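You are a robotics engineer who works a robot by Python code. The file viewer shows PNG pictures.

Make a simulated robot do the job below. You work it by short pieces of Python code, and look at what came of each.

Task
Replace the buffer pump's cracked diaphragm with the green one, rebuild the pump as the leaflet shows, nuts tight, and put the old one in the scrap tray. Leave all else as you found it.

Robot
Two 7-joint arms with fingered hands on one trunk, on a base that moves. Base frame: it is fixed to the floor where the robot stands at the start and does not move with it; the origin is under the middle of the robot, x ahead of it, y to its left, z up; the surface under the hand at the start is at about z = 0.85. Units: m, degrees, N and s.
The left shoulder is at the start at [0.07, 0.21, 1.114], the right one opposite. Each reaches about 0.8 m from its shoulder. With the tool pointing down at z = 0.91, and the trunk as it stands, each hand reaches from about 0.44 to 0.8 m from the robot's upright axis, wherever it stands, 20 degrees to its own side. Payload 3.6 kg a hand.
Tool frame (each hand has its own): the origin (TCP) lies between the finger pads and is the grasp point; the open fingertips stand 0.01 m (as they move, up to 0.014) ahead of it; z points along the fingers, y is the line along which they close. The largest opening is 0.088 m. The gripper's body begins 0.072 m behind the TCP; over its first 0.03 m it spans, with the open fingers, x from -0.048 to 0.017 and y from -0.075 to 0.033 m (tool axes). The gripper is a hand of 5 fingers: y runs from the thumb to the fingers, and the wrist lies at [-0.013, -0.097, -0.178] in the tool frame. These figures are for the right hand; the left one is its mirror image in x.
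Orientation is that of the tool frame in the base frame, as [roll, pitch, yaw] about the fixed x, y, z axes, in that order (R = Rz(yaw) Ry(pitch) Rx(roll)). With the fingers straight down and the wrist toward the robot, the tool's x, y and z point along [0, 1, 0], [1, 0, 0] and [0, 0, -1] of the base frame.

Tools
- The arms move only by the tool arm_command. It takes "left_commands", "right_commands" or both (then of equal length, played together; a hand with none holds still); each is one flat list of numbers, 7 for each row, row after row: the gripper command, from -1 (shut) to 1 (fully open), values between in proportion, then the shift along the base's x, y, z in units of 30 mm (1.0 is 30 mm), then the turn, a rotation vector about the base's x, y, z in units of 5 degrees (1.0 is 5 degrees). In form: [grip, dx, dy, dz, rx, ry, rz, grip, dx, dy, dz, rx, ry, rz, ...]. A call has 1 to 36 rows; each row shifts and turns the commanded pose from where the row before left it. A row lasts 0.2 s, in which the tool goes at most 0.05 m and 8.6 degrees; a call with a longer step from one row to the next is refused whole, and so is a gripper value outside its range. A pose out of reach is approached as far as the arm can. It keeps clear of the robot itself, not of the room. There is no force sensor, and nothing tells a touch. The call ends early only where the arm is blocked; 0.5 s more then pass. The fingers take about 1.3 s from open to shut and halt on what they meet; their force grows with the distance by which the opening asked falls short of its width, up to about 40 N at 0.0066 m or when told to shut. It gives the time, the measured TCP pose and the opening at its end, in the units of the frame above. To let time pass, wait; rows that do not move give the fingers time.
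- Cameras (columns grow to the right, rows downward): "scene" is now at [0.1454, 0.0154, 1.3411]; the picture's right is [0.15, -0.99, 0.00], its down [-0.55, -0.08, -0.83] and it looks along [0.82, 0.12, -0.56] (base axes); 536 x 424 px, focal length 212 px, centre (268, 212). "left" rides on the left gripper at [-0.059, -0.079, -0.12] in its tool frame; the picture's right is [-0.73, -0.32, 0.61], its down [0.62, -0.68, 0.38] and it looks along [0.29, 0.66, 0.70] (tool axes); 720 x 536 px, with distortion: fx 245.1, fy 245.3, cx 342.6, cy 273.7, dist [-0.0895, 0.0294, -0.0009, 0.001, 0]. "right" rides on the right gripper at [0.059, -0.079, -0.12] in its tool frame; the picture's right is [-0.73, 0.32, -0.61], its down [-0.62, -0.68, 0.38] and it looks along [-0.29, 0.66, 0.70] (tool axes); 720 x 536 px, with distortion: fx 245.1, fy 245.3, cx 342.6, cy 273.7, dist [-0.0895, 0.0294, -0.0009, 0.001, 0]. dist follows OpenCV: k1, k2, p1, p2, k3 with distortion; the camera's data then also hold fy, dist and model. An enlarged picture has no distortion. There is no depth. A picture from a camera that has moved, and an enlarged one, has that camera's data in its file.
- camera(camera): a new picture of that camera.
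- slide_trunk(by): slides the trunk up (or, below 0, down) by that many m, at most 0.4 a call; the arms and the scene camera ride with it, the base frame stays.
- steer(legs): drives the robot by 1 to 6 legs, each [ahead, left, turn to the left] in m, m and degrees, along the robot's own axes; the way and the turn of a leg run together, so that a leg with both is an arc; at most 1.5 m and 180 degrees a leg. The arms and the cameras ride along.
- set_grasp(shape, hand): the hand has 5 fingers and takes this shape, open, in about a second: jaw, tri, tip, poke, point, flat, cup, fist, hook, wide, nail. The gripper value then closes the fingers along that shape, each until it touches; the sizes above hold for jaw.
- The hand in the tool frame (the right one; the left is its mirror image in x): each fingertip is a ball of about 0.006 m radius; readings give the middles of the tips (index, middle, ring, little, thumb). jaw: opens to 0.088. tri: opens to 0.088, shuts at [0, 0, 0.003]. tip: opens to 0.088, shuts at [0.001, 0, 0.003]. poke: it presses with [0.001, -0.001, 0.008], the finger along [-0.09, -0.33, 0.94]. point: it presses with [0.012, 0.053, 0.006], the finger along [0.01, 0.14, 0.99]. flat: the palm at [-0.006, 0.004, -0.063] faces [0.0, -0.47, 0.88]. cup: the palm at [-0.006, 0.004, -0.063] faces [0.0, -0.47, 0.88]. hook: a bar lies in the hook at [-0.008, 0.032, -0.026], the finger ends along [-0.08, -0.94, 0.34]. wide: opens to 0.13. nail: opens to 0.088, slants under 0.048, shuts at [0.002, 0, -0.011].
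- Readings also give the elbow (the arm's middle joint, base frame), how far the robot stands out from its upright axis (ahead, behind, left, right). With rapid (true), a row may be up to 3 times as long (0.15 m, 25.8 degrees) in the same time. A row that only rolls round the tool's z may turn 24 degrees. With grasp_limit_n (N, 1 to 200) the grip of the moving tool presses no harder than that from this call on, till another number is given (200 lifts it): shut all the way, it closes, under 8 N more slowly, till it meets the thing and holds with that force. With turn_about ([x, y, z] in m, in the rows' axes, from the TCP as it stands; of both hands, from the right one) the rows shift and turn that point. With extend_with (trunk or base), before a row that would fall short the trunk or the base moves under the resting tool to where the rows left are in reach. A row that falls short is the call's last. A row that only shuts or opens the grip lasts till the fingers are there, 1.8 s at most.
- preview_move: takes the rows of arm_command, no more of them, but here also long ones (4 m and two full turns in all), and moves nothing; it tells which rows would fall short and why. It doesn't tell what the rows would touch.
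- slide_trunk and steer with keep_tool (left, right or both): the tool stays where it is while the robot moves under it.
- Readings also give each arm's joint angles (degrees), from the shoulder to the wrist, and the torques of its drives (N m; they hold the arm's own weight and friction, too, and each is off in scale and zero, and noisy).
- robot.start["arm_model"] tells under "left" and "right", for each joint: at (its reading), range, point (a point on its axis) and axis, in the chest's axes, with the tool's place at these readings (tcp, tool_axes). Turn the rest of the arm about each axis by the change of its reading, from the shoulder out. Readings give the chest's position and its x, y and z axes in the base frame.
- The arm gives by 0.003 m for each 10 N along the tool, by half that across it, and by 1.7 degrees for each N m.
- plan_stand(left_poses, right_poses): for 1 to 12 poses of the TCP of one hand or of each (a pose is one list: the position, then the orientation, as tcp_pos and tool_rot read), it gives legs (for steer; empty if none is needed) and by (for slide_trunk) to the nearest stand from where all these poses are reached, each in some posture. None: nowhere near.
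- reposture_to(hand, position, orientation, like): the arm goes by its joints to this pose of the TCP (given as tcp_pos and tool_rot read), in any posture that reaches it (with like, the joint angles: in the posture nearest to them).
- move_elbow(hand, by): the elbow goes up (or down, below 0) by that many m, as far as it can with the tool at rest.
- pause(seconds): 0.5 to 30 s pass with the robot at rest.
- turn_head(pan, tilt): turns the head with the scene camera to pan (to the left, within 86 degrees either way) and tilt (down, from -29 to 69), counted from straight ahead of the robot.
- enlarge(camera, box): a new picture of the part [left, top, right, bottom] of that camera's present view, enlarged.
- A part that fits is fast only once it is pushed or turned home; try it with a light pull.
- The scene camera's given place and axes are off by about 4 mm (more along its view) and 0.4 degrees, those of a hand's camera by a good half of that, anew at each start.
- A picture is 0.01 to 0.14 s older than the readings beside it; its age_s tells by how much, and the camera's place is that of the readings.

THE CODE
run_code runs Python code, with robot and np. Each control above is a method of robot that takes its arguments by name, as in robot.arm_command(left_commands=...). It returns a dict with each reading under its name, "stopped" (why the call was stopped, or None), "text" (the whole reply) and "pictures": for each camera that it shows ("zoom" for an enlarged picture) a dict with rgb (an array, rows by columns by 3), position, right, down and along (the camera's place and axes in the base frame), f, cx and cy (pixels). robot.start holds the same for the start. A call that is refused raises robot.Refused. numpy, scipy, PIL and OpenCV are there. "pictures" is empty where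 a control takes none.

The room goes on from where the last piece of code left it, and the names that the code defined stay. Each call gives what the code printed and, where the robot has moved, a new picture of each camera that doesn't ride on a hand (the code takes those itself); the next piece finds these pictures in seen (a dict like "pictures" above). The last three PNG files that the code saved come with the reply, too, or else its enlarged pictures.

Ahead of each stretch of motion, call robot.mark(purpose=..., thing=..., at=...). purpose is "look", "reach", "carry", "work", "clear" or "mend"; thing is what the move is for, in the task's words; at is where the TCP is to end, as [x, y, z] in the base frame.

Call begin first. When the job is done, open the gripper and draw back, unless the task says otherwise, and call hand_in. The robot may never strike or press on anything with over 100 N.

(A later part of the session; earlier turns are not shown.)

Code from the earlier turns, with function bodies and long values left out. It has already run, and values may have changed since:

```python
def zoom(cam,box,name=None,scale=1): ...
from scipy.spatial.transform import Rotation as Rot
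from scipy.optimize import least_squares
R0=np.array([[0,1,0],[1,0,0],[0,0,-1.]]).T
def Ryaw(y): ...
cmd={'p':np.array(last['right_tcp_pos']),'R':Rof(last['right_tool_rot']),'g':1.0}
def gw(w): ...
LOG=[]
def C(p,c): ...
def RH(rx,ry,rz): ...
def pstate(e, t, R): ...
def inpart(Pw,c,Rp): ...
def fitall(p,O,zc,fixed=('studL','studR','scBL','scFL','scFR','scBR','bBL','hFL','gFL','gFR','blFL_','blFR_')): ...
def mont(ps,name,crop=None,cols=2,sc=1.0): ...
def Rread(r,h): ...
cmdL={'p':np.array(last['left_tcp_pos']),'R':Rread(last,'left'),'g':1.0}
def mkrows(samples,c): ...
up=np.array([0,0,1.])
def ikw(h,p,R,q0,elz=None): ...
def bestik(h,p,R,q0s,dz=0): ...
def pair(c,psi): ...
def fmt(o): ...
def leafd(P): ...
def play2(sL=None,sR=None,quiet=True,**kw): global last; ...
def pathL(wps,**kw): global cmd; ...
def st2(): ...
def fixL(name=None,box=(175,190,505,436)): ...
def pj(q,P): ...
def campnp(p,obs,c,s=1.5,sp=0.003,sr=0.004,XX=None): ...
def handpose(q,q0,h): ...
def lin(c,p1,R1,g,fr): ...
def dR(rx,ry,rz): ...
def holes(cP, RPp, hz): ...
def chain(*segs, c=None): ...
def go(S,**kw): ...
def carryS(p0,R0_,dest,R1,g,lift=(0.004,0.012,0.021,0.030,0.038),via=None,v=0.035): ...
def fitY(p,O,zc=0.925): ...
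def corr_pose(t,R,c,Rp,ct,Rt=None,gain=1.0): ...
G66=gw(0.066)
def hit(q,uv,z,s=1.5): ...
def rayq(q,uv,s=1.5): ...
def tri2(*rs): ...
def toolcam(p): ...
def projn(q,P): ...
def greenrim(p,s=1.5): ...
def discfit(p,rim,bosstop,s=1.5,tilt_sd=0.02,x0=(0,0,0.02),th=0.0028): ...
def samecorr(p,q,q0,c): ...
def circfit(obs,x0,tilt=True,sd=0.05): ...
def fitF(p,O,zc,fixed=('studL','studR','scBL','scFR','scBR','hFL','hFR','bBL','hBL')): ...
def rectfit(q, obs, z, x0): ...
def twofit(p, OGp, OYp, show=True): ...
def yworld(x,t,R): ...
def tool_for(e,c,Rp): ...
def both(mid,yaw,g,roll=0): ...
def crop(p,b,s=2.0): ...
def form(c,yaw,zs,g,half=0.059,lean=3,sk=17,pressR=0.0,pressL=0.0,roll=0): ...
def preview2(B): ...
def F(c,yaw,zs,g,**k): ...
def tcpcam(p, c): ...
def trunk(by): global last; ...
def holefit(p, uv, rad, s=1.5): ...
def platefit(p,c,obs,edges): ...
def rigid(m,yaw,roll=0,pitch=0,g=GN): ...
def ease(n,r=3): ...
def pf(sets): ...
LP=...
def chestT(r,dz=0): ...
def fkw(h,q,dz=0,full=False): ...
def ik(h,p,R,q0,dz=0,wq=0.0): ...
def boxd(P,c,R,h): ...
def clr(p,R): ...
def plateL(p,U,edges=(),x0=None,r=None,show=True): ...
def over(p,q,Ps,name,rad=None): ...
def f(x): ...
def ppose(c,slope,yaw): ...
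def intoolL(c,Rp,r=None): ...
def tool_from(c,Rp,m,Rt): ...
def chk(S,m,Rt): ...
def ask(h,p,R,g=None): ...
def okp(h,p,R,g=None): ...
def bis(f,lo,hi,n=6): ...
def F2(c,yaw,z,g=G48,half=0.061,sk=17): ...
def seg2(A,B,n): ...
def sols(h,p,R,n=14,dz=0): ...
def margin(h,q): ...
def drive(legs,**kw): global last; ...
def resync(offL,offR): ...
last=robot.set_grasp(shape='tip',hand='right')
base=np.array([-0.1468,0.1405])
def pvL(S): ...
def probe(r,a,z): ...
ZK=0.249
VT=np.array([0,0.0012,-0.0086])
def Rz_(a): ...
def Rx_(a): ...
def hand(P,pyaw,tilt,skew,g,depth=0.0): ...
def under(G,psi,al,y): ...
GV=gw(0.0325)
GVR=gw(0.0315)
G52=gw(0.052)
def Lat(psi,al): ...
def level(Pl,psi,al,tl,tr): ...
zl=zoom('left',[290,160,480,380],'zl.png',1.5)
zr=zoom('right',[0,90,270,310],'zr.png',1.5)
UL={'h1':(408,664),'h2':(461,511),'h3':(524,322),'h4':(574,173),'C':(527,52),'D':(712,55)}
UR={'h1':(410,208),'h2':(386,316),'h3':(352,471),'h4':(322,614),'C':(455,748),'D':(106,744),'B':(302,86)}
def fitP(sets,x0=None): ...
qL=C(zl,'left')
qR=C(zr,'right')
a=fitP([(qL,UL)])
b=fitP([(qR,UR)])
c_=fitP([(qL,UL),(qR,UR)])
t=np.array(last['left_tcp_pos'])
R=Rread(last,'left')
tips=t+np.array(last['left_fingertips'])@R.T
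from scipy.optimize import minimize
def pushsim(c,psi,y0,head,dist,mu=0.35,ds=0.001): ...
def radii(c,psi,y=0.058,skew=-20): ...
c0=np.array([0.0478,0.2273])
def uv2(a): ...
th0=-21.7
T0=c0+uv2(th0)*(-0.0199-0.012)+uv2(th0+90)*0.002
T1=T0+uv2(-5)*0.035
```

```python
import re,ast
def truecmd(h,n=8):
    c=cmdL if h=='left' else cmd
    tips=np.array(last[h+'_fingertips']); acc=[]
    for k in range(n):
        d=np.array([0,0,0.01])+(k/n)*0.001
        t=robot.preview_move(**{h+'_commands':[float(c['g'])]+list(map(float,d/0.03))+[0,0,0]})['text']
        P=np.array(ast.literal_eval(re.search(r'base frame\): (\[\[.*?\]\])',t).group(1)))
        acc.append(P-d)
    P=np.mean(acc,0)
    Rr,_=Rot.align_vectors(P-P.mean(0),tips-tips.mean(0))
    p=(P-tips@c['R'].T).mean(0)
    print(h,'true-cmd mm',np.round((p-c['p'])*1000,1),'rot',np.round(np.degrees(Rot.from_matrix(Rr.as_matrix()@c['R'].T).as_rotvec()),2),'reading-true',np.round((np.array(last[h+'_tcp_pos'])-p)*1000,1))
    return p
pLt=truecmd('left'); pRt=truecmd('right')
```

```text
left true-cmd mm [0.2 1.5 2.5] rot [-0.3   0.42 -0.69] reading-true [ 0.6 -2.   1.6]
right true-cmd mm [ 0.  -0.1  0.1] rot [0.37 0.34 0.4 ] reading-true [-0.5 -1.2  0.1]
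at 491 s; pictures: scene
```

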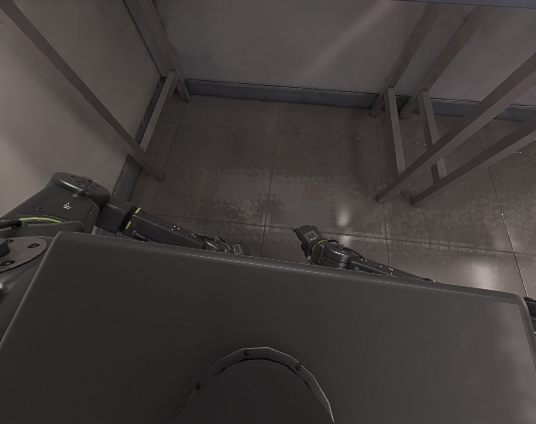

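```python
cmdL['p']=pLt.copy()
yw=-52; Rh=Ryaw(yw); hw=0.0395
def tc(T,z): return np.r_[T+uv2(yw)*hw,z]
for z in(0.2598,0.259,0.258,0.257):
    S=pathL([(cmdL['p']+[0,0,0.016],cmdL['R'],cmdL['g']),(tc(T0,0.279),Rh,G66),(tc(T0,z),Rh,G66)],v=0.012,w=5,rnd=0.008)
    S2=[(tc(T0+(T1-T0)*f,z),Rh,G66) for f in ease(11,2)]
    print(z,len(S),robot.preview_move(left_commands=mkrows(S+S2,cmdL))['text'])
```

```text
0.2598 10 left hand would fall short: row 12 (row 12: the arm would meet the robot's body; short by 0.003 m and 0.0 degrees; no clear posture reaches the last pose from here; it does with the base -0.071 m ahead and 0.071 to the left; with extend_with the robot looks for a place from which the rows are in reach)
left fingertips at the last pose, as now bent (base frame): [[0.097, 0.183, 0.256], [0.082, 0.214, 0.3], [0.091, 0.225, 0.306], [0.098, 0.231, 0.312], [0.058, 0.233, 0.257]]
0.259 10 left hand would fall short: row 12 (row 12: the arm would meet the robot's body; short by 0.003 m and 0.0 degrees; no clear posture reaches the last pose from here; it does with the base -0.071 m ahead and 0.071 to the left; with extend_with the robot looks for a place from which the rows are in reach)
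left fingertips at the last pose, as now bent (base frame): [[0.097, 0.182, 0.255], [0.082, 0.214, 0.299], [0.091, 0.225, 0.305], [0.098, 0.231, 0.311], [0.058, 0.233, 0.256]]
0.258 10 left hand would fall short: row 10 (row 10: the arm would meet the robot's body; short by 0.003 m and 0.0 degrees; no clear posture reaches the last pose from here; it does with the base -0.071 m ahead and 0.071 to the left; with extend_with the robot looks for a place from which the rows are in reach)
left fingertips at the last pose, as now bent (base frame): [[0.097, 0.183, 0.254], [0.082, 0.214, 0.298], [0.091, 0.225, 0.304], [0.098, 0.231, 0.31], [0.058, 0.233, 0.255]]
0.257 10 every row is in reach
left fingertips at the last pose, as now bent (base frame): [[0.097, 0.182, 0.253], [0.082, 0.213, 0.297], [0.091, 0.224, 0.303], [0.098, 0.231, 0.309], [0.058, 0.233, 0.254]]
at 491 s; pictures: scene
```

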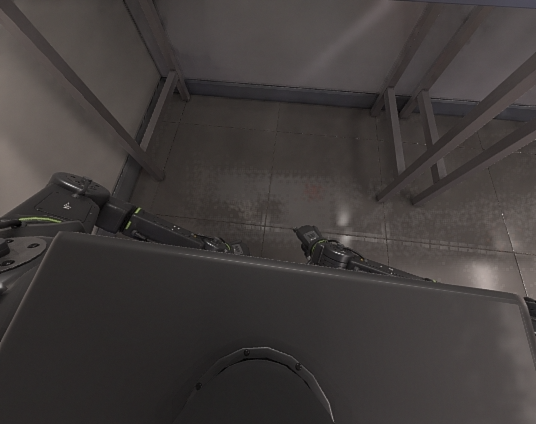

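```python
def probe(T,yw,tilt,z,hw=0.0328):
    R=Rz_(yw)@Rx_(0)@R0
    ax=np.r_[uv2(yw+90),0]; R=Rot.from_rotvec(np.radians(tilt)*ax).as_matrix()@R   # + : finger side lower
    def P(zz): return np.r_[T,zz]-R@np.array([0,-hw,0.003])
    S=pathL([(cmdL['p']+[0,0,0.016],cmdL['R'],cmdL['g']),(P(0.278),R,cmdL['g'])],v=0.012,w=5,rnd=0.008)
    n=len(S); zs=np.arange(0.266,z-1e-6,-0.001)
    S+=[(P(zz),R,cmdL['g']) for zz in zs]
    t=robot.preview_move(left_commands=mkrows(S,cmdL))['text'].split('\n')[0]
    m=re.search(r'row (\d+):.*?short by ([\d.]+)',t)
    return (t[:60] if not m else ('first short at thumb z',round(zs[int(m.group(1))-1-n],4),m.group(2),re.search(r'short: (.*?)\(',t).group(1)))
for T in(T0,(T0+T1)/2,T1):
    for tilt in(-4,-1,0):
        print(np.round(T,3),tilt,probe(T,-45,tilt,0.246))
```

```text
[0.019 0.241] -4 every row is in reach
[0.019 0.241] -1 every row is in reach
[0.019 0.241] 0 every row is in reach
[0.036 0.239] -4 every row is in reach
[0.036 0.239] -1 every row is in reach
[0.036 0.239] 0 every row is in reach
[0.054 0.238] -4 every row is in reach
[0.054 0.238] -1 every row is in reach
[0.054 0.238] 0 every row is in reach
at 491 s; pictures: scene
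```

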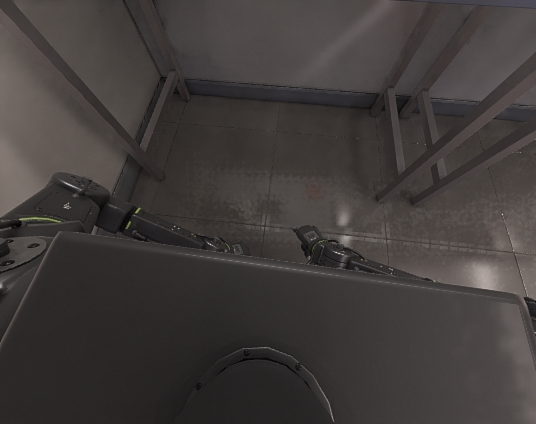

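```python
yw=-46
Rpush=Rot.from_rotvec(np.radians(-1.5)*np.r_[uv2(yw+90),0]).as_matrix()@Ryaw(yw)
TH66=np.array([0,-0.0395,0.0024])
print('index z - thumb z',(Rpush@np.array([0,0.079,0.001]))[2])
def tcT(T,z): return np.r_[T,z]-Rpush@TH66
S=pathL([(cmdL['p']+[0,0,0.015],cmdL['R'],cmdL['g']),(tcT(T0,0.276),Rpush,G66),(tcT(T0,0.2568),Rpush,G66)],v=0.012,w=5,rnd=0.008)
print(len(S),pvL(S))
robot.mark(purpose='mend',thing='steel plate',at=[float(x) for x in S[-1][0]])
play2(S,None,grasp_limit_n=18)
st2()
t=np.array(last['left_tcp_pos']);R=Rread(last,'left');print(np.round(t+np.array(last['left_fingertips'])@R.T,4),last['left_joint torques'])
zl=zoom('left',[250,180,530,440],'zl.png',1.5)
zr=zoom('right',[0,90,270,310],'zr.png',1.5)
```

```text
index z - thumb z 0.0010683215913464222
10 every row is in reach
left 493.8 [0.0463, 0.2108, 0.261] -cmd [ 0.  -1.8  0.8] rot [ 0.1 -0.1 -0.2] w 0.0678 [[-0.1, 38.8, 4.4], [0.3, -40.1, 3.1]] [25.4, 41.5, -110.6, 107.2, -32.0, -45.7, 81.0]
right 493.8 [0.1257, 0.0591, 0.3497] -cmd [-0.5 -1.3  0.1] rot [-0.1 -0.3  0. ] w 0.0859 [[-0.5, 49.9, 2.1], [0.1, -49.3, 1.0]] [9.3, 45.8, -74.9, 123.3, -10.8, -57.2, 57.0]
[[0.0732 0.1827 0.2576]
 [0.0475 0.2182 0.3008]
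 [0.0563 0.2299 0.3067]
 [0.0625 0.2374 0.3124]
 [0.0188 0.2399 0.2569]] [3.35, 1.66, 1.94, 2.4, -0.57, -0.18, 0.05]
at 494 s; pictures: scene, zl.png, zr.png
```

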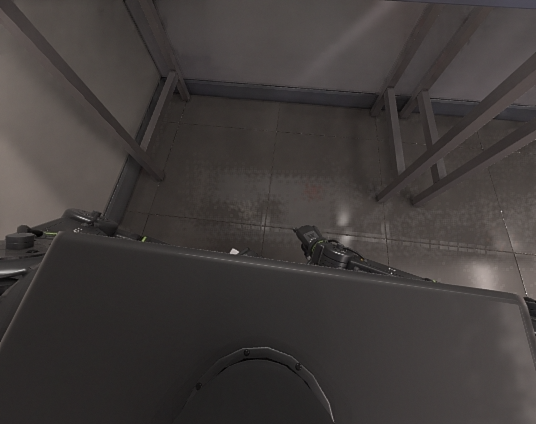

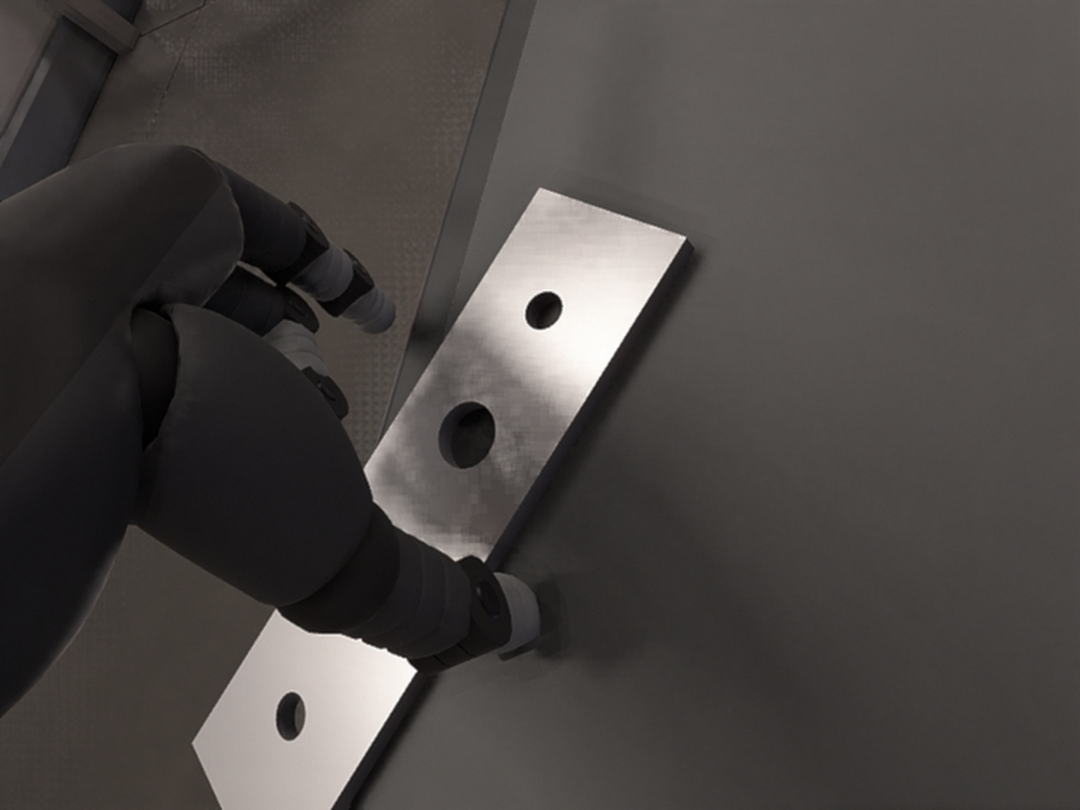

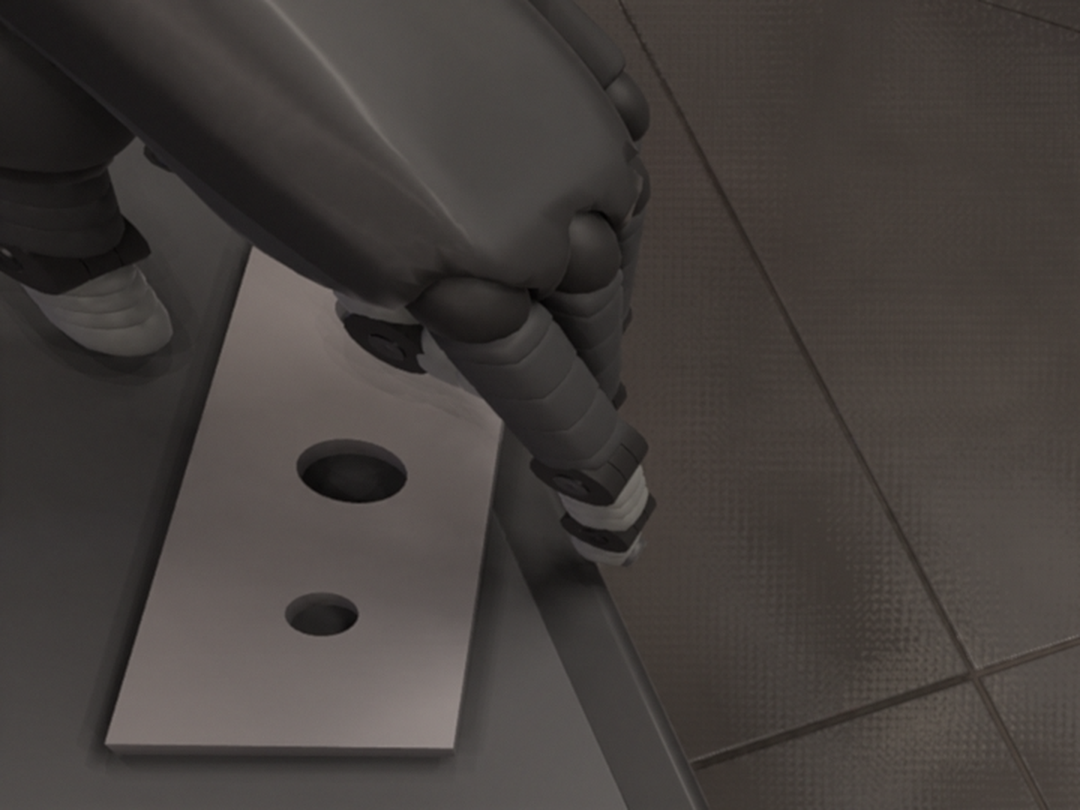

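```python
truecmd('left',4)
T1=T0+uv2(-3)*0.0355
S=[(tcT(T0+(T1-T0)*f,0.2568-0.0006*min(1,f*5)),Rpush,G66) for f in ease(10,2)]
print(pvL(S))
robot.mark(purpose='mend',thing='steel plate',at=[float(x) for x in S[-1][0]])
play2(S,None)
st2()
t=np.array(last['left_tcp_pos']);R=Rread(last,'left');print(np.round(t+np.array(last['left_fingertips'])@R.T,4),last['left_joint torques'])
zl=zoom('left',[230,200,510,460],'zl.png',1.5)
zr=zoom('right',[0,90,270,310],'zr.png',1.5)
```

```text
left true-cmd mm [ 0.2 -0.2  1.7] rot [-0.32  0.11  0.29] reading-true [-0.1 -1.6 -0.9]
left hand would fall short: row 3, 5 (row 3: the arm would meet the robot's body; short by 0.004 m and 0.0 degrees; no clear posture reaches the last pose from here; it does with the base -0.071 m ahead and 0.071 to the left; with extend_with the robot looks for a place from which the rows are in reach)
time: 494.4
left_tcp_pos: [0.0476, 0.2114, 0.2617]
left_tool_rot: [178.5, -0.2, 43.8]
left_grip_width: 0.0678
left_shape: tip
left_fingertips: [[-0.0001, 0.0388, 0.0044], [0.0061, -0.0035, -0.0399], [0.0206, -0.0057, -0.0458], [0.0303, -0.0066, -0.0515], [0.0003, -0.0401, 0.0031]]
left_joint angles: [25.5, 41.5, -110.5, 107.0, -31.9, -45.5, 80.9]
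left_joint torques: [4.29, 2.12, 2.14, 2.4, -0.45, -0.16, 0.0]
left_elbow: [0.019, 0.5341, 0.6031]
left hand out of reach, approached as far as the arm can: row 3 (row 3: the arm would meet the robot's body; short by 0.004 m and 0.0 degrees)
right_tcp_pos: [0.1257, 0.0591, 0.3497]
right_tool_rot: [179.8, 0.2, 120.0]
right_grip_width: 0.0859
right_shape: tip
right_fingertips: [[-0.0005, 0.0499, 0.0021], [-0.0064, -0.0027, -0.0398], [-0.0212, -0.0064, -0.0473], [-0.0296, -0.0072, -0.0519], [0.0001, -0.0493, 0.001]]
right_joint angles: [9.3, 45.8, -74.9, 123.3, -10.8, -57.2, 57.0]
right_joint torques: [3.97, 3.33, 1.63, 5.0, -0.37, 0.33, -0.05]
right_elbow: [-0.0356, -0.2693, 0.5978]
left joints allow a turn about the tool's z of: [70.0, -100.0]
trunk travel left (down, up): [-0.365, 0.575]
robot x, y, heading: [-0.1513, 0.1405, -0.3]
stands out: [0.328, 0.267, 0.465, 0.479]
chest position: [-0.1478, 0.1404, 0.8301]
chest axes: [[1.0, -0.0001, -0.0011], [0.0001, 1.0, 0.0], [0.0011, 0.0, 1.0]]
head pan, tilt: [8.0, 68.8]
Traceback (most recent call last):
  File "code278", line 6, in <module>
    play2(S,None)
    ~~~~~^^^^^^^^
  File "code99", line 12, in play2
    print(r['text']); raise RuntimeError('stopped')
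                      ^^^^^^^^^^^^^^^^^^^^^^^^^^^^^
RuntimeError: stopped
at 494 s; pictures: scene
```

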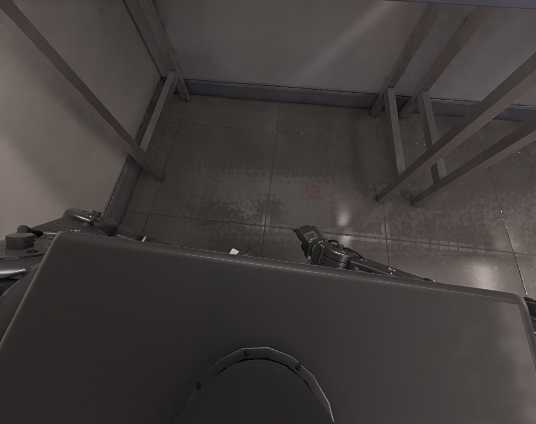

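```python
cmdL['p']=truecmd('left',6)
print(cmdL['p'], cmdL['p']+Rpush@TH66)
Tn=(cmdL['p']+Rpush@TH66)[:2]
for z in(0.2595,0.259,0.2585,0.258):
    S=[(tcT(Tn+(T1-Tn)*f,z),Rpush,G66) for f in ease(10,2)]
    print(z,pvL(S))
```

```text
left true-cmd mm [-33.6   1.5   2.3] rot [-0.26 -0.04  0.25] reading-true [-0.5 -0.8 -0.2]
[0.0481 0.2122 0.2619] [0.0207 0.2406 0.2585]
0.2595 every row is in reach
0.259 every row is in reach
0.2585 every row is in reach
0.258 left hand would fall short: row 5 (row 5: the arm would meet the robot's body; short by 0.004 m and 0.0 degrees; no clear posture reaches the last pose from here; it does with the base -0.071 m ahead and 0.071 to the left; with extend_with the robot looks for a place from which the rows are in reach)
at 494 s; pictures: scene
```

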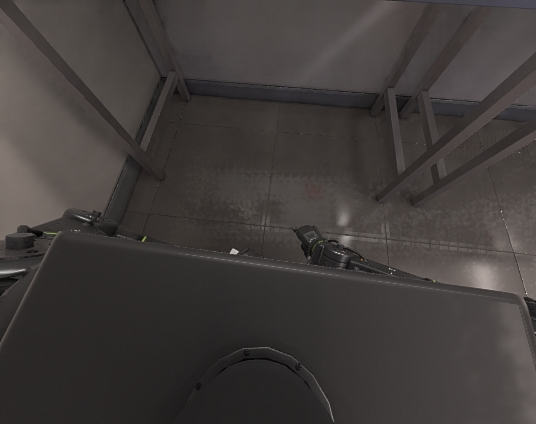

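```python
def safe2(sL=None,sR=None,**kw):
    a={}
    if sL is not None and sR is not None:
        n=max(len(sL),len(sR)); sL=list(sL)+[sL[-1]]*(n-len(sL)); sR=list(sR)+[sR[-1]]*(n-len(sR))
    if sL is not None: a['left_commands']=mkrows(sL,cmdL)
    if sR is not None: a['right_commands']=mkrows(sR,cmd)
    t=robot.preview_move(**a)['text']
    if 'short' in t: raise RuntimeError('preview: '+t)
    return play2(sL,sR,**kw)
T1=T0+uv2(-3)*0.0365
S=[(tcT(Tn+(T1-Tn)*f,0.2585),Rpush,G66) for f in ease(10,2)]
robot.mark(purpose='mend',thing='steel plate',at=[float(x) for x in S[-1][0]])
safe2(S,None)
st2()
t=np.array(last['left_tcp_pos']);R=Rread(last,'left');print(np.round(t+np.array(last['left_fingertips'])@R.T,4),last['left_joint torques'])
zl=zoom('left',[230,200,510,460],'zl.png',1.5)
zr=zoom('right',[0,90,270,310],'zr.png',1.5)
```

```text
time: 494.9
left_tcp_pos: [0.0479, 0.2114, 0.2615]
left_tool_rot: [178.5, -0.2, 43.8]
left_grip_width: 0.0678
left_shape: tip
left_fingertips: [[-0.0001, 0.0388, 0.0044], [0.0061, -0.0035, -0.0399], [0.0206, -0.0057, -0.0458], [0.0303, -0.0066, -0.0515], [0.0003, -0.0401, 0.0031]]
left_joint angles: [25.5, 41.4, -110.5, 106.9, -31.9, -45.4, 81.0]
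left_joint torques: [3.79, 2.08, 1.66, 2.65, -0.53, -0.24, 0.0]
left_elbow: [0.019, 0.5341, 0.6031]
left hand out of reach, approached as far as the arm can: row 2 (row 2: the arm would meet the robot's body; short by 0.003 m and 0.0 degrees)
right_tcp_pos: [0.1257, 0.0591, 0.3497]
right_tool_rot: [179.8, 0.2, 120.0]
right_grip_width: 0.0859
right_shape: tip
right_fingertips: [[-0.0005, 0.0499, 0.0021], [-0.0064, -0.0027, -0.0398], [-0.0212, -0.0064, -0.0473], [-0.0296, -0.0072, -0.0519], [0.0001, -0.0493, 0.001]]
right_joint angles: [9.3, 45.8, -74.9, 123.3, -10.8, -57.2, 57.0]
right_joint torques: [4.01, 3.34, 1.62, 5.02, -0.36, 0.32, -0.04]
right_elbow: [-0.0356, -0.2693, 0.5978]
left joints allow a turn about the tool's z of: [70.0, -100.0]
trunk travel left (down, up): [-0.365, 0.575]
robot x, y, heading: [-0.1513, 0.1405, -0.3]
stands out: [0.328, 0.267, 0.465, 0.479]
chest position: [-0.1478, 0.1404, 0.8301]
chest axes: [[1.0, -0.0001, -0.0011], [0.0001, 1.0, 0.0], [0.0011, 0.0, 1.0]]
head pan, tilt: [8.0, 68.8]
Traceback (most recent call last):
  File "code280", line 13, in <module>
    safe2(S,None)
    ~~~~~^^^^^^^^
  File "code280", line 9, in safe2
    return play2(sL,sR,**kw)
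  File "code99", line 12, in play2
    print(r['text']); raise RuntimeError('stopped')
                      ^^^^^^^^^^^^^^^^^^^^^^^^^^^^^
RuntimeError: stopped
at 495 s; pictures: scene
```

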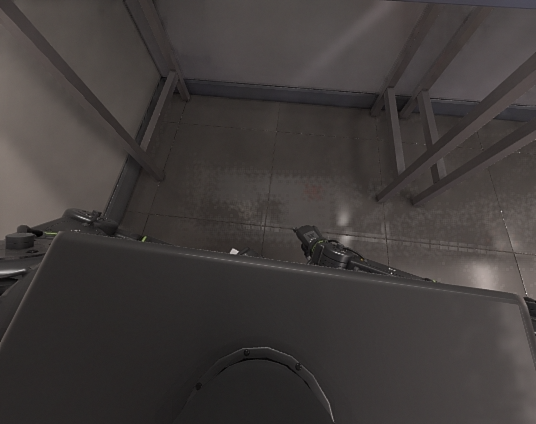

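```python
cmdL['p']=truecmd('left',6)
print(cmdL['p'])
for y0 in(-0.003,0.0,0.002):
    for head in(-8,-15):
        c1,ps1,y1=pushsim(c0,68.3,y0,head,0.017)
        print(y0,head,np.round(c1-base,4),round(ps1,1),round(y1,4),'rC',round(np.linalg.norm(c1-base),4),radii(c1,ps1,0.055))
THO=np.array([-0.0001,-0.0493,0.001])
def strokepose(c,psi,y0,yw,z,gap=0.0095):
    R=Rot.from_rotvec(np.radians(-1.0)*np.r_[uv2(yw+90),0]).as_matrix()@Ryaw(yw)
    T=np.array(c[:2])+uv2(psi)*y0-uv2(psi-90)*0.0199-uv2(yw)*gap
    return np.r_[T,z]-R@THO,R
for yw in(-8,-15,-22):
    p,R=strokepose(c0,68.3,0.0,yw,0.2586)
    S=pathL([(cmdL['p']+[0,0,0.012],cmdL['R'],cmdL['g']),(p+[0,0,0.012],R,1.0),(p,R,1.0)],v=0.010,w=7,rnd=0.006)
    print(yw,np.round(p,4),len(S),pvL(S[:-3]),'|',pvL([(a+[0,0,0.0025],b,g) for a,b,g in S]))
```

```text
left true-cmd mm [-34.3   1.5   0.4] rot [-0.29  0.08  0.33] reading-true [-0.5 -0.8 -0.9]
[0.0484 0.2122 0.2624]
-0.003 -8 [0.211 0.083] 64.1 -0.003 rC 0.2268 [0.2635 0.265  0.2763 0.2797]
-0.003 -15 [0.2111 0.0829] 69.9 -0.003 rC 0.2268 [0.2576 0.2599 0.2748 0.2789]
0.0 -8 [0.2099 0.0814] 58.6 0.0 rC 0.2252 [0.2671 0.2678 0.2758 0.2784]
0.0 -15 [0.2102 0.0806] 62.7 0.0 rC 0.2252 [0.2629 0.2642 0.2749 0.2781]
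0.002 -8 [0.2094 0.0812] 57.2 0.002 rC 0.2245 [0.2677 0.2683 0.2754 0.2779]
0.002 -15 [0.2094 0.0798] 59.5 0.002 rC 0.2241 [0.2649 0.2658 0.2745 0.2773]
-8 [0.0687 0.2292 0.2605] 10 every row is in reach | every row is in reach
-15 [0.0678 0.2245 0.2605] 9 every row is in reach | every row is in reach
-22 [0.0662 0.2199 0.2605] 8 every row is in reach | every row is in reach
at 495 s; pictures: scene
```

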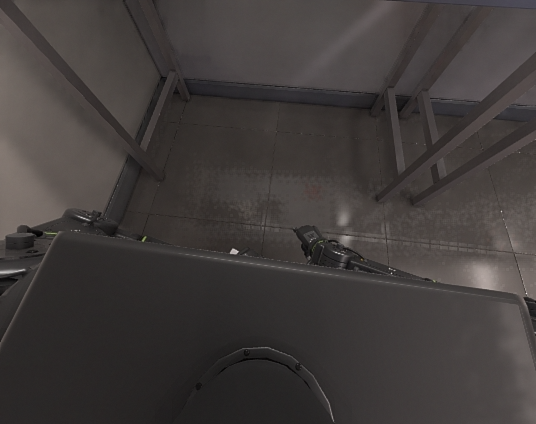

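```python
p,R=strokepose(c0,68.3,0.0005,-12,0.2588); p=p+[0.0004,0.0012,0]
S=pathL([(cmdL['p']+[0,0,0.012],cmdL['R'],0.7),(p+[0,0,0.012],R,1.0),(p+[0,0,0.003],R,1.0)],v=0.010,w=7,rnd=0.006)
print(pvL(S))
S+=[(p+[0,0,0.001],R,1.0),(p,R,1.0)]
robot.mark(purpose='mend',thing='steel plate',at=[float(x) for x in p])
play2(S,None)
st2()
def tipsB(h='left'):
    t=np.array(last[h+'_tcp_pos']);R=Rread(last,h);return t+np.array(last[h+'_fingertips'])@R.T
print(np.round(tipsB()[[0,4]],4),last['left_joint torques'])
print(np.round((tipsB()[[0,4],:2]-c0)@np.array([uv2(th0),uv2(th0+90)]).T*1000,1))
zl=zoom('left',[230,200,510,460],'zl.png',1.5)
zr=zoom('right',[0,90,270,310],'zr.png',1.5)
```

```text
every row is in reach
left 497.5 [0.0672, 0.2279, 0.2597] -cmd [-1.6 -0.3 -1. ] rot [ 0.   0.1 -0.1] w 0.0868 [[0.7, 49.3, 2.3], [-0.2, -50.3, 1.1]] [15.2, 38.1, -99.4, 106.0, -31.4, -66.7, 98.6]
right 497.5 [0.1257, 0.0591, 0.3497] -cmd [-0.5 -1.3  0.1] rot [-0.1 -0.3  0. ] w 0.0859 [[-0.5, 49.9, 2.1], [0.1, -49.3, 1.0]] [9.4, 45.8, -74.8, 123.4, -10.8, -57.2, 57.0]
[[0.1156 0.2182 0.2582]
 [0.018  0.2382 0.2578]] [2.63, 1.43, 1.26, 2.47, -0.7, -0.29, 0.04]
[[ 66.3  16.6]
 [-31.7  -0.9]]
at 497 s; pictures: scene, zl.png, zr.png
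```

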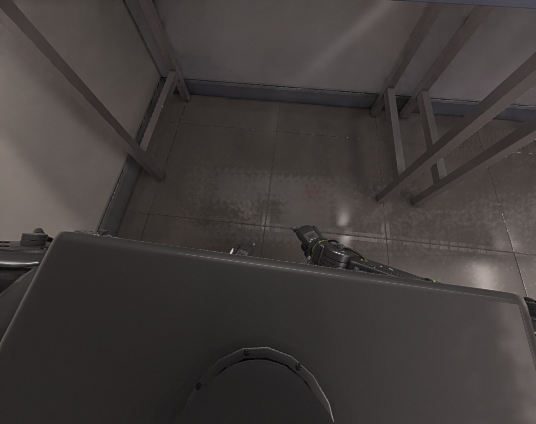

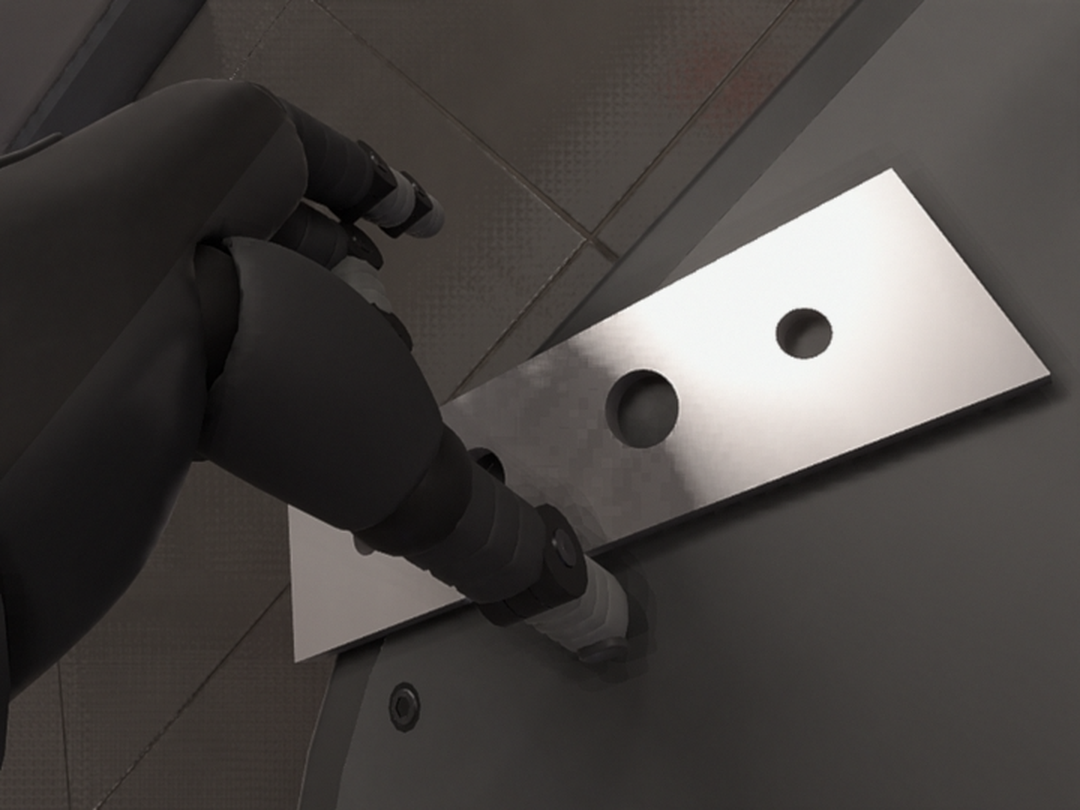

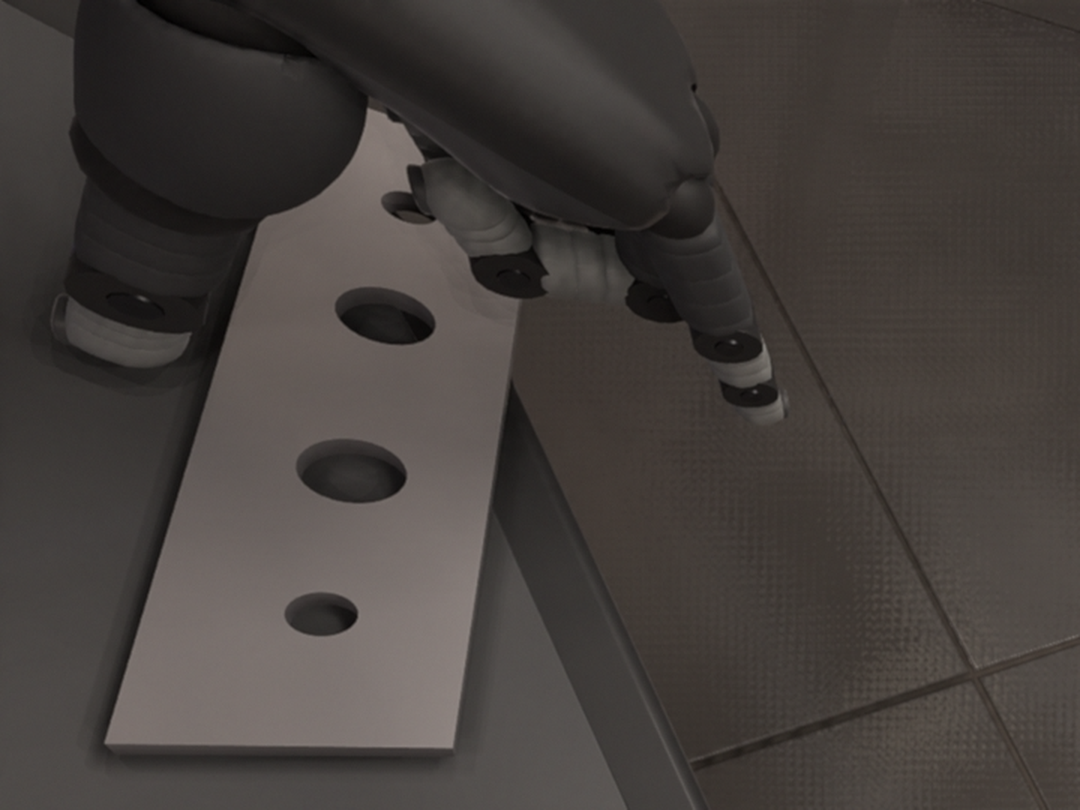

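```python
robot.mark(purpose='mend',thing='steel plate',at=[float(x) for x in cmdL['p']])
play2([(cmdL['p'],cmdL['R'],gw(0.042))],None,grasp_limit_n=18)
st2()
print(np.round(tipsB()[[0,4]],4),last['left_joint torques'])
zl=zoom('left',[230,200,510,460],'zl.png',1.5)
zr=zoom('right',[0,90,270,310],'zr.png',1.5)
```

```text
left 499.5 [0.0671, 0.228, 0.2599] -cmd [-1.7 -0.2 -0.8] rot [ 0.   0.2 -0.1] w 0.0419 [[-0.3, 27.1, 4.3], [-0.4, -28.2, 2.9]] [15.2, 38.1, -99.4, 106.1, -31.3, -66.7, 98.5]
right 499.5 [0.1257, 0.0591, 0.3496] -cmd [-0.5 -1.3  0. ] rot [-0.1 -0.3  0. ] w 0.0859 [[-0.5, 49.9, 2.1], [0.1, -49.3, 1.0]] [9.4, 45.8, -74.8, 123.4, -10.8, -57.2, 57.0]
[[0.0936 0.222  0.256 ]
 [0.0395 0.2335 0.2566]] [2.46, 1.34, 1.33, 2.27, -0.65, -0.29, 0.05]
at 500 s; pictures: scene, zl.png, zr.png
```

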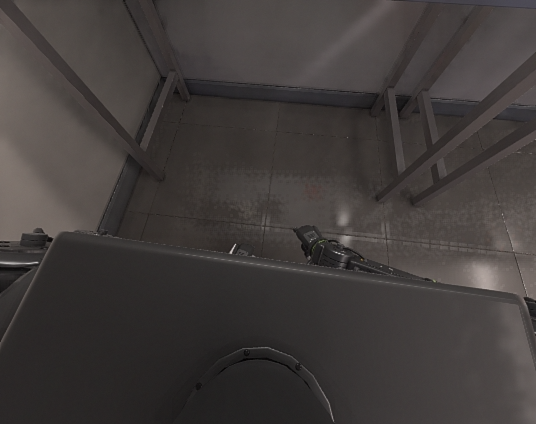

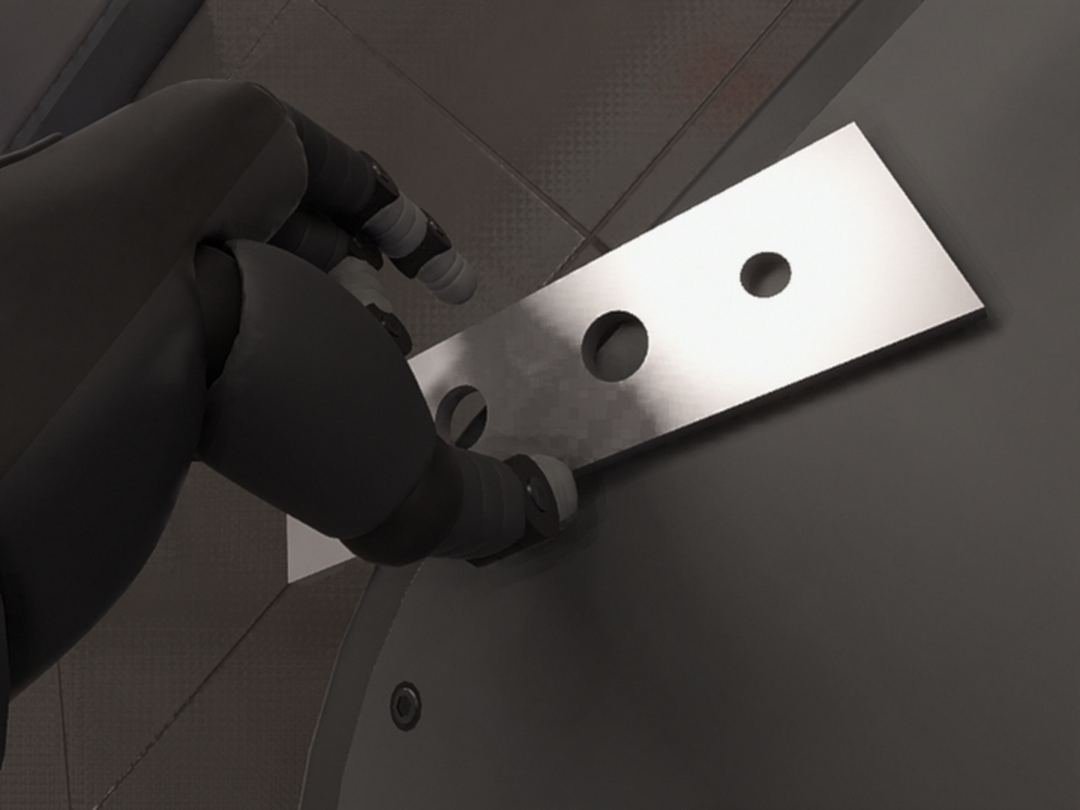

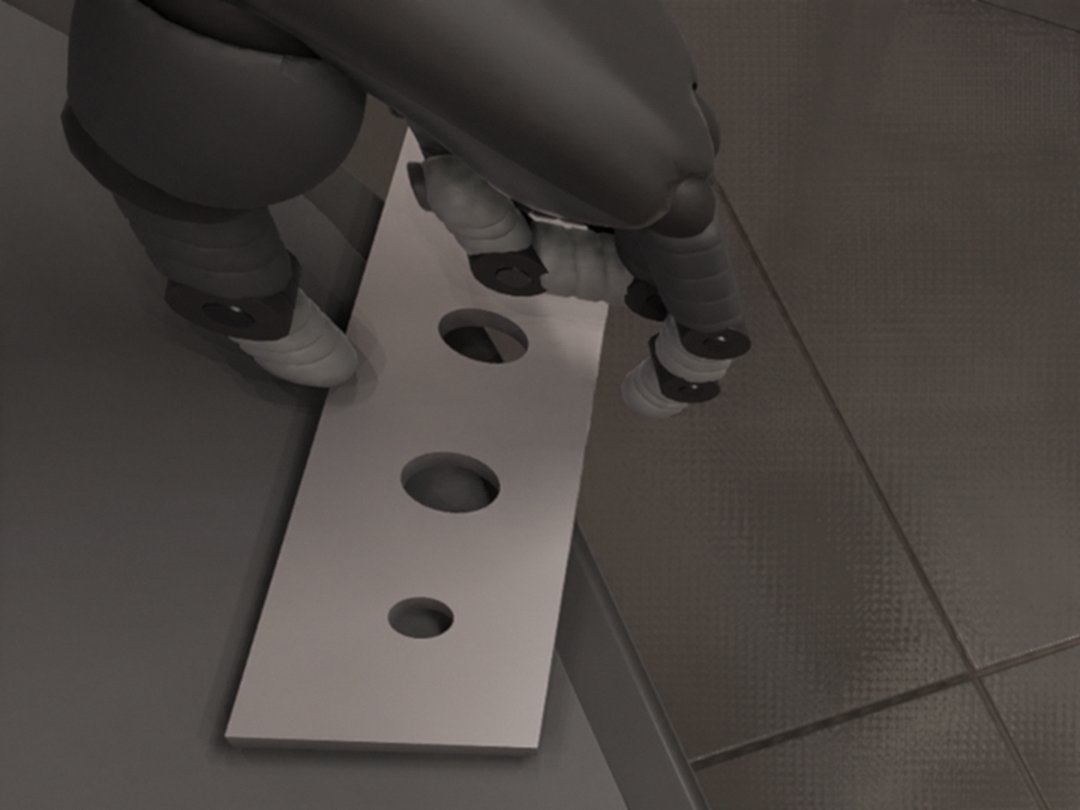

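```python
UL={'h3':(615,346),'h4':(765,274),'C':(854,122),'D':(985,307),'B':(288,583)}
UR={'h2':(483,336),'h3':(450,482),'h4':(421,617),'C':(538,747),'D':(226,737)}
def fitflat(q,U,z,x0):
    def f(x):
        Rp=Rz_(x[2]); o=[]
        for k,u in U.items(): o+=list(pj(q,np.r_[x[:2],z if z else x[3]]+Rp@np.array(LP[k]))*1.5-np.array(u))
        return o+[0*x[3]]
    s=least_squares(f,np.r_[x0,0.2545],x_scale=[1e-3,1e-3,1,1e-3]); print('rms',round(float(np.sqrt(np.mean(s.fun**2))),2),np.round(s.x,4)); return s.x
xa=fitflat(C(zl,'left'),UL,None,[0.06,0.225,-22]); xb=fitflat(C(zr,'right'),UR,None,[0.06,0.225,-22])
a=fitP([(C(zl,'left'),UL)]);b=fitP([(C(zr,'right'),UR)])
print(np.round(np.array(robot.start['arm_model']['left'][0]['range']),1) if isinstance(robot.start['arm_model']['left'],list) else robot.start['arm_model']['left'])
print(GV,GVR,VT,ZK)
```

```text
rms 0.51 [  0.0621   0.2213 -23.5446   0.2522]
rms 0.49 [  0.0621   0.2232 -23.4042   0.2543]
rms 0.53 top centre [0.0621 0.2213 0.2522] rpy [  0.02  -0.07 -23.54]
rms 0.49 top centre [0.0621 0.2231 0.2544] rpy [ -0.16  -0.47 -23.4 ]
{'at': [-1.73, 111.56, 21.19, 117.71, 96.5, -65.28, 37.38], 'range': [[-66.0, 170.0], [-23.0, 147.0], [-147.0, 147.0], [2.0, 144.0], [-164.0, 164.0], [-81.0, 81.0], [-172.0, 172.0]], 'point': [[0.0678, 0.1411, 0.0004], [0.0678, 0.209, 0.0005], [0.0687, 0.2946, 0.0344], [0.0983, 0.4904, 0.1225], [0.1886, 0.4612, 0.1458], [0.3527, 0.3523, 0.1661], [0.3859, 0.3524, 0.1223]], 'axis': [[0.0, -1.0, -0.0011], [0.9996, 0.0, -0.0281], [-0.0103, -0.9296, -0.3683], [0.3369, 0.3436, -0.8766], [-0.8287, 0.5502, -0.1028], [-0.4822, -0.7951, -0.3679], [-0.6046, -0.0018, 0.7965]], 'slides': [False, False, False, False, False, False, False], 'tcp': [0.4502, 0.34, -0.0114], 'tool_axes': [[-0.0016, 1.0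, 0.001], [1.0, 0.0016, 0.0035], [0.0035, 0.0011, -1.0]]}
-0.26136363636363624 -0.28409090909090906 [ 0.      0.0012 -0.0086] 0.249
at 500 s; pictures: none, as the robot has not moved
```

```python
c1=np.array([0.0621,0.2233]); ps1=66.5
for y0 in(0.0,0.003,0.007,0.014):
    for head in(-10,-20):
        for dist in(0.017,0.024):
            c2,ps2,y1=pushsim(c1,ps1,y0,head,dist)
            print(y0,head,dist,np.round(c2-base,4),round(ps2,1),'rC',round(np.linalg.norm(c2-base),4),radii(c2,ps2,0.053),'G0',np.round(c2-base-0.0775*uv2(ps2),3))
```

```text
0.0 -10 0.017 [0.224  0.0768] 56.4 rC 0.2368 [0.2764 0.2773 0.2857 0.2884] G0 [0.181 0.012]
0.0 -10 0.024 [0.2297 0.0739] 50.7 rC 0.2413 [0.2851 0.2854 0.2909 0.293 ] G0 [0.181 0.014]
0.0 -20 0.017 [0.2244 0.076 ] 63.5 rC 0.237 [0.2695 0.2714 0.2844 0.2881] G0 [0.19  0.007]
0.0 -20 0.024 [0.2307 0.073 ] 61.3 rC 0.2419 [0.2754 0.2772 0.2896 0.2932] G0 [0.193 0.005]
0.003 -10 0.017 [0.2231 0.0765] 54.5 rC 0.2358 [0.2773 0.2779 0.2851 0.2875] G0 [0.178 0.013]
0.003 -10 0.024 [0.2284 0.0738] 48.2 rC 0.24 [0.286  0.2859 0.2898 0.2915] G0 [0.177 0.016]
0.003 -20 0.017 [0.2231 0.0746] 58.0 rC 0.2353 [0.273  0.2742 0.2839 0.2869] G0 [0.182 0.009]
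0.003 -20 0.024 [0.2286 0.0709] 53.2 rC 0.2393 [0.2803 0.2811 0.2885 0.291 ] G0 [0.182 0.009]
0.007 -10 0.017 [0.2221 0.0767] 53.7 rC 0.235 [0.2773 0.2778 0.2843 0.2867] G0 [0.176 0.014]
0.007 -10 0.024 [0.2269 0.0743] 47.1 rC 0.2388 [0.2859 0.2857 0.2886 0.2902] G0 [0.174 0.018]
0.007 -20 0.017 [0.2218 0.0742] 55.3 rC 0.2339 [0.2743 0.2751 0.283  0.2856] G0 [0.178 0.011]
0.007 -20 0.024 [0.2266 0.0707] 49.6 rC 0.2374 [0.2818 0.282  0.287  0.289 ] G0 [0.176 0.012]
0.014 -10 0.017 [0.2205 0.0774] 53.0 rC 0.2337 [0.2769 0.2772 0.2832 0.2854] G0 [0.174 0.016]
0.014 -10 0.024 [0.2245 0.0755] 46.2 rC 0.2369 [0.2852 0.2848 0.2868 0.2882] G0 [0.171 0.02 ]
0.014 -20 0.017 [0.2202 0.0747] 54.1 rC 0.2325 [0.2742 0.2748 0.2818 0.2842] G0 [0.175 0.012]
0.014 -20 0.024 [0.2242 0.0716] 48.0 rC 0.2354 [0.2815 0.2814 0.2852 0.2869] G0 [0.172 0.014]
at 500 s; pictures: none, as the robot has not moved
```

```python
IDX=lambda w:np.array([0,w/2+0.0058,0.0042]); THB=lambda w:np.array([0,-w/2-0.0065,0.003])
def rightpose(G,psi,al,y,tilt,skew,zmin=0.2592,wopen=0.052):
    p,R,_=hand(under(G,psi,al,y),psi-90,tilt,skew,G52)
    low=min((p+R@IDX(wopen))[2],(p+R@THB(wopen))[2])
    n=Rz_(psi-90)@Rx_(al)@up
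    p=p+n*max(0,zmin-low)/n[2]
    Rp=Rz_(psi-90)@Rx_(al); O=under(G,psi,al,0)
    rel=[np.round((p+R@f(0.0385)-O)@Rp*1000,1).tolist() for f in(IDX,THB)]
    return p,R,rel,max(0,zmin-low)/n[2]
cT=base+np.array([0.2265,0.076]); psT=51.5
G0=cT-0.0775*uv2(psT)
for al in(20,23,26):
    for y,tilt,skew in((-0.033,15,15),(-0.033,20,10),(-0.033,20,0),(-0.028,20,10),(-0.038,20,5)):
        p,R,rel,lift=rightpose(G0,80,al,y,tilt,skew); print(al,y,tilt,skew,rel,'lift',round(lift*1000,1),'slope after',round(al-np.degrees(lift/(0.053-y)),1))
```

```text
20 -0.033 15 15 [[23.0, -28.0, -4.3], [-26.0, -41.0, -2.0]] lift 9.0 slope after 14.0
20 -0.033 20 10 [[23.5, -28.9, -4.4], [-26.5, -37.7, -3.2]] lift 8.4 slope after 14.4
20 -0.033 20 0 [[23.8, -33.0, -5.3], [-27.0, -33.0, -4.1]] lift 7.5 slope after 15.0
20 -0.028 20 10 [[23.5, -23.9, -6.2], [-26.5, -32.7, -5.0]] lift 6.6 slope after 15.4
20 -0.038 20 5 [[23.8, -35.9, -3.7], [-26.8, -40.3, -2.5]] lift 9.1 slope after 14.2
23 -0.033 15 15 [[23.0, -28.7, -6.7], [-26.0, -41.5, -3.7]] lift 6.8 slope after 18.5
23 -0.033 20 10 [[23.5, -29.5, -6.8], [-26.5, -38.3, -5.1]] lift 6.2 slope after 18.9
23 -0.033 20 0 [[23.8, -33.7, -7.5], [-26.9, -33.6, -6.3]] lift 5.3 slope after 19.5
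23 -0.028 20 10 [[23.5, -24.5, -8.9], [-26.5, -33.3, -7.3]] lift 4.1 slope after 20.1
23 -0.038 20 5 [[23.8, -36.6, -5.6], [-26.8, -41.0, -4.2]] lift 7.2 slope after 18.4
26 -0.033 15 15 [[23.0, -29.4, -9.1], [-26.0, -42.1, -5.4]] lift 4.6 slope after 22.9
26 -0.033 20 10 [[23.5, -30.2, -9.2], [-26.5, -38.9, -7.0]] lift 4.0 slope after 23.3
26 -0.033 20 0 [[23.8, -34.3, -9.7], [-27.0, -34.2, -8.5]] lift 3.0 slope after 24.0
26 -0.028 20 10 [[23.5, -25.2, -11.6], [-26.5, -33.9, -9.5]] lift 1.6 slope after 24.9
26 -0.038 20 5 [[23.8, -37.3, -7.6], [-26.8, -41.5, -6.0]] lift 5.3 slope after 22.6
at 500 s; pictures: none, as the robot has not moved
```

```python
def plan(cT,psT,yL=0.053,yR=-0.031,al=22,psi=80,tR=20,sR=10,tL=0,sL=-20,verbose=True):
    G0=cT-0.0775*uv2(psT); R0_=(cmd['p'],cmd['R'],G52); B=[];N=[]
    def add(name,L,Rr,n):
        global _cur
        B.extend(seg2(_cur,(L,Rr),n)); N.extend([name]*n); _cur=(L,Rr)
    global _cur; _cur=((cmdL['p'],cmdL['R'],cmdL['g']),R0_)
    add('up',(cmdL['p']+[0,0,0.02],cmdL['R'],G52),R0_,1)
    add('above',hand(under(G0,psT,0,yL)+[0,0,0.04],psT-90,0,sL,G52),R0_,3)
    add('down',hand(under(G0,psT,0,yL),psT-90,0,sL,G52,0.002),R0_,4)
    add('lift1',hand(under(G0,psT,10,yL),psT-90,tL/2,sL,GV),R0_,2)
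    add('lift2',hand(under(G0,(psT+psi)/2,(10+al)/2,yL),(psT+psi)/2-90,tL,sL,GV),R0_,2)
    Lh=hand(under(G0,psi,al,yL),psi-90,tL,sL,GV)
    add('lift3',Lh,R0_,2)
    p,R,rel,lift=rightpose(G0,psi,al,yR,tR,sR,zmin=0.2605)
    add('Rabove',Lh,(p-R[:,2]*0.05,R,G52),4)
    add('Rdown',Lh,(p,R,G52),4)
    Pl=under(G0,psi,al,yL); sp=(yL-yR)
    Lv=hand(Pl,psi-90,tL,sL,GV); Rv=hand(Pl-Rz_(psi-90)@np.array([0,sp,0]),psi-90,tR,sR,GVR)
    add('level',Lv,Rv,4)
    P2=np.r_[base+[0.465,0.08+yL],0.40]
    add('carry',hand(P2,0,tL,sL,GV),hand(P2-[0,sp,0],0,tR,sR,GVR),9)
    t=preview2(B); out=[]
    for l in t.split('\n'):
        if 'short' in l:
            rows=re.search(r'short: row (.*?) \(',l).group(1); r0=int(re.findall(r'\d+',rows)[0])
            out.append((l[:5],rows,N[r0-1],re.search(r'\(row \d+: (.*?);',l).group(1)))
    return out or 'ok'
for kw in (dict(),dict(tR=25),dict(tR=20,sR=15),dict(tL=-8),dict(psi=70),dict(psi=65,tR=15,sR=15),dict(psi=88),dict(tL=-10,tR=15,sR=10),dict(tL=-10,tR=20,sR=0)):
    print(kw,plan(cT,psT,**kw))
```

```text
{} ok
{'tR': 25} ok
{'tR': 20, 'sR': 15} ok
{'tL': -8} ok
{'psi': 70} ok
{'psi': 65, 'tR': 15, 'sR': 15} ok
{'psi': 88} ok
{'tL': -10, 'tR': 15, 'sR': 10} ok
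{'tL': -10, 'tR': 20, 'sR': 0} ok
at 500 s; pictures: scene
```

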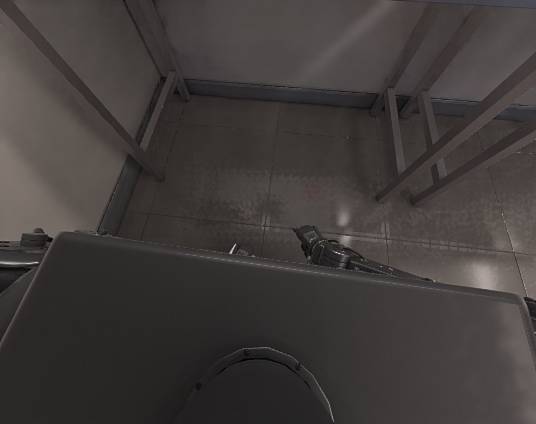

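```python
for kw in (dict(tR=0,sR=0,sL=0),dict(tR=10,sR=10),dict(tR=15,sR=10),dict(tR=15,sR=5),dict(tR=12,sR=15),dict(tR=10,sR=10,tL=-8),dict(tR=20,sR=10,yR=-0.02),dict(tR=20,sR=10,yR=-0.01),dict(psi=58),dict(psi=51.5),dict(psi=51.5,tR=15,sR=20)):
    print(kw,plan(cT,psT,**kw))
```

```text
{'tR': 0, 'sR': 0, 'sL': 0} [('left ', '7, 8, 9', 'down', "the arm would meet the robot's body"), ('right', '18, 19, 20, 21, 22, 23, 24, 25, 26, 27, 28, 29, 30, 31, 32, 33, 34, 35', 'Rabove', 'the arm would meet the other arm')]
{'tR': 10, 'sR': 10} ok
{'tR': 15, 'sR': 10} ok
{'tR': 15, 'sR': 5} ok
{'tR': 12, 'sR': 15} ok
{'tR': 10, 'sR': 10, 'tL': -8} ok
{'tR': 20, 'sR': 10, 'yR': -0.02} ok
{'tR': 20, 'sR': 10, 'yR': -0.01} ok
{'psi': 58} ok
{'psi': 51.5} ok
{'psi': 51.5, 'tR': 15, 'sR': 20} ok
at 500 s; pictures: scene
```

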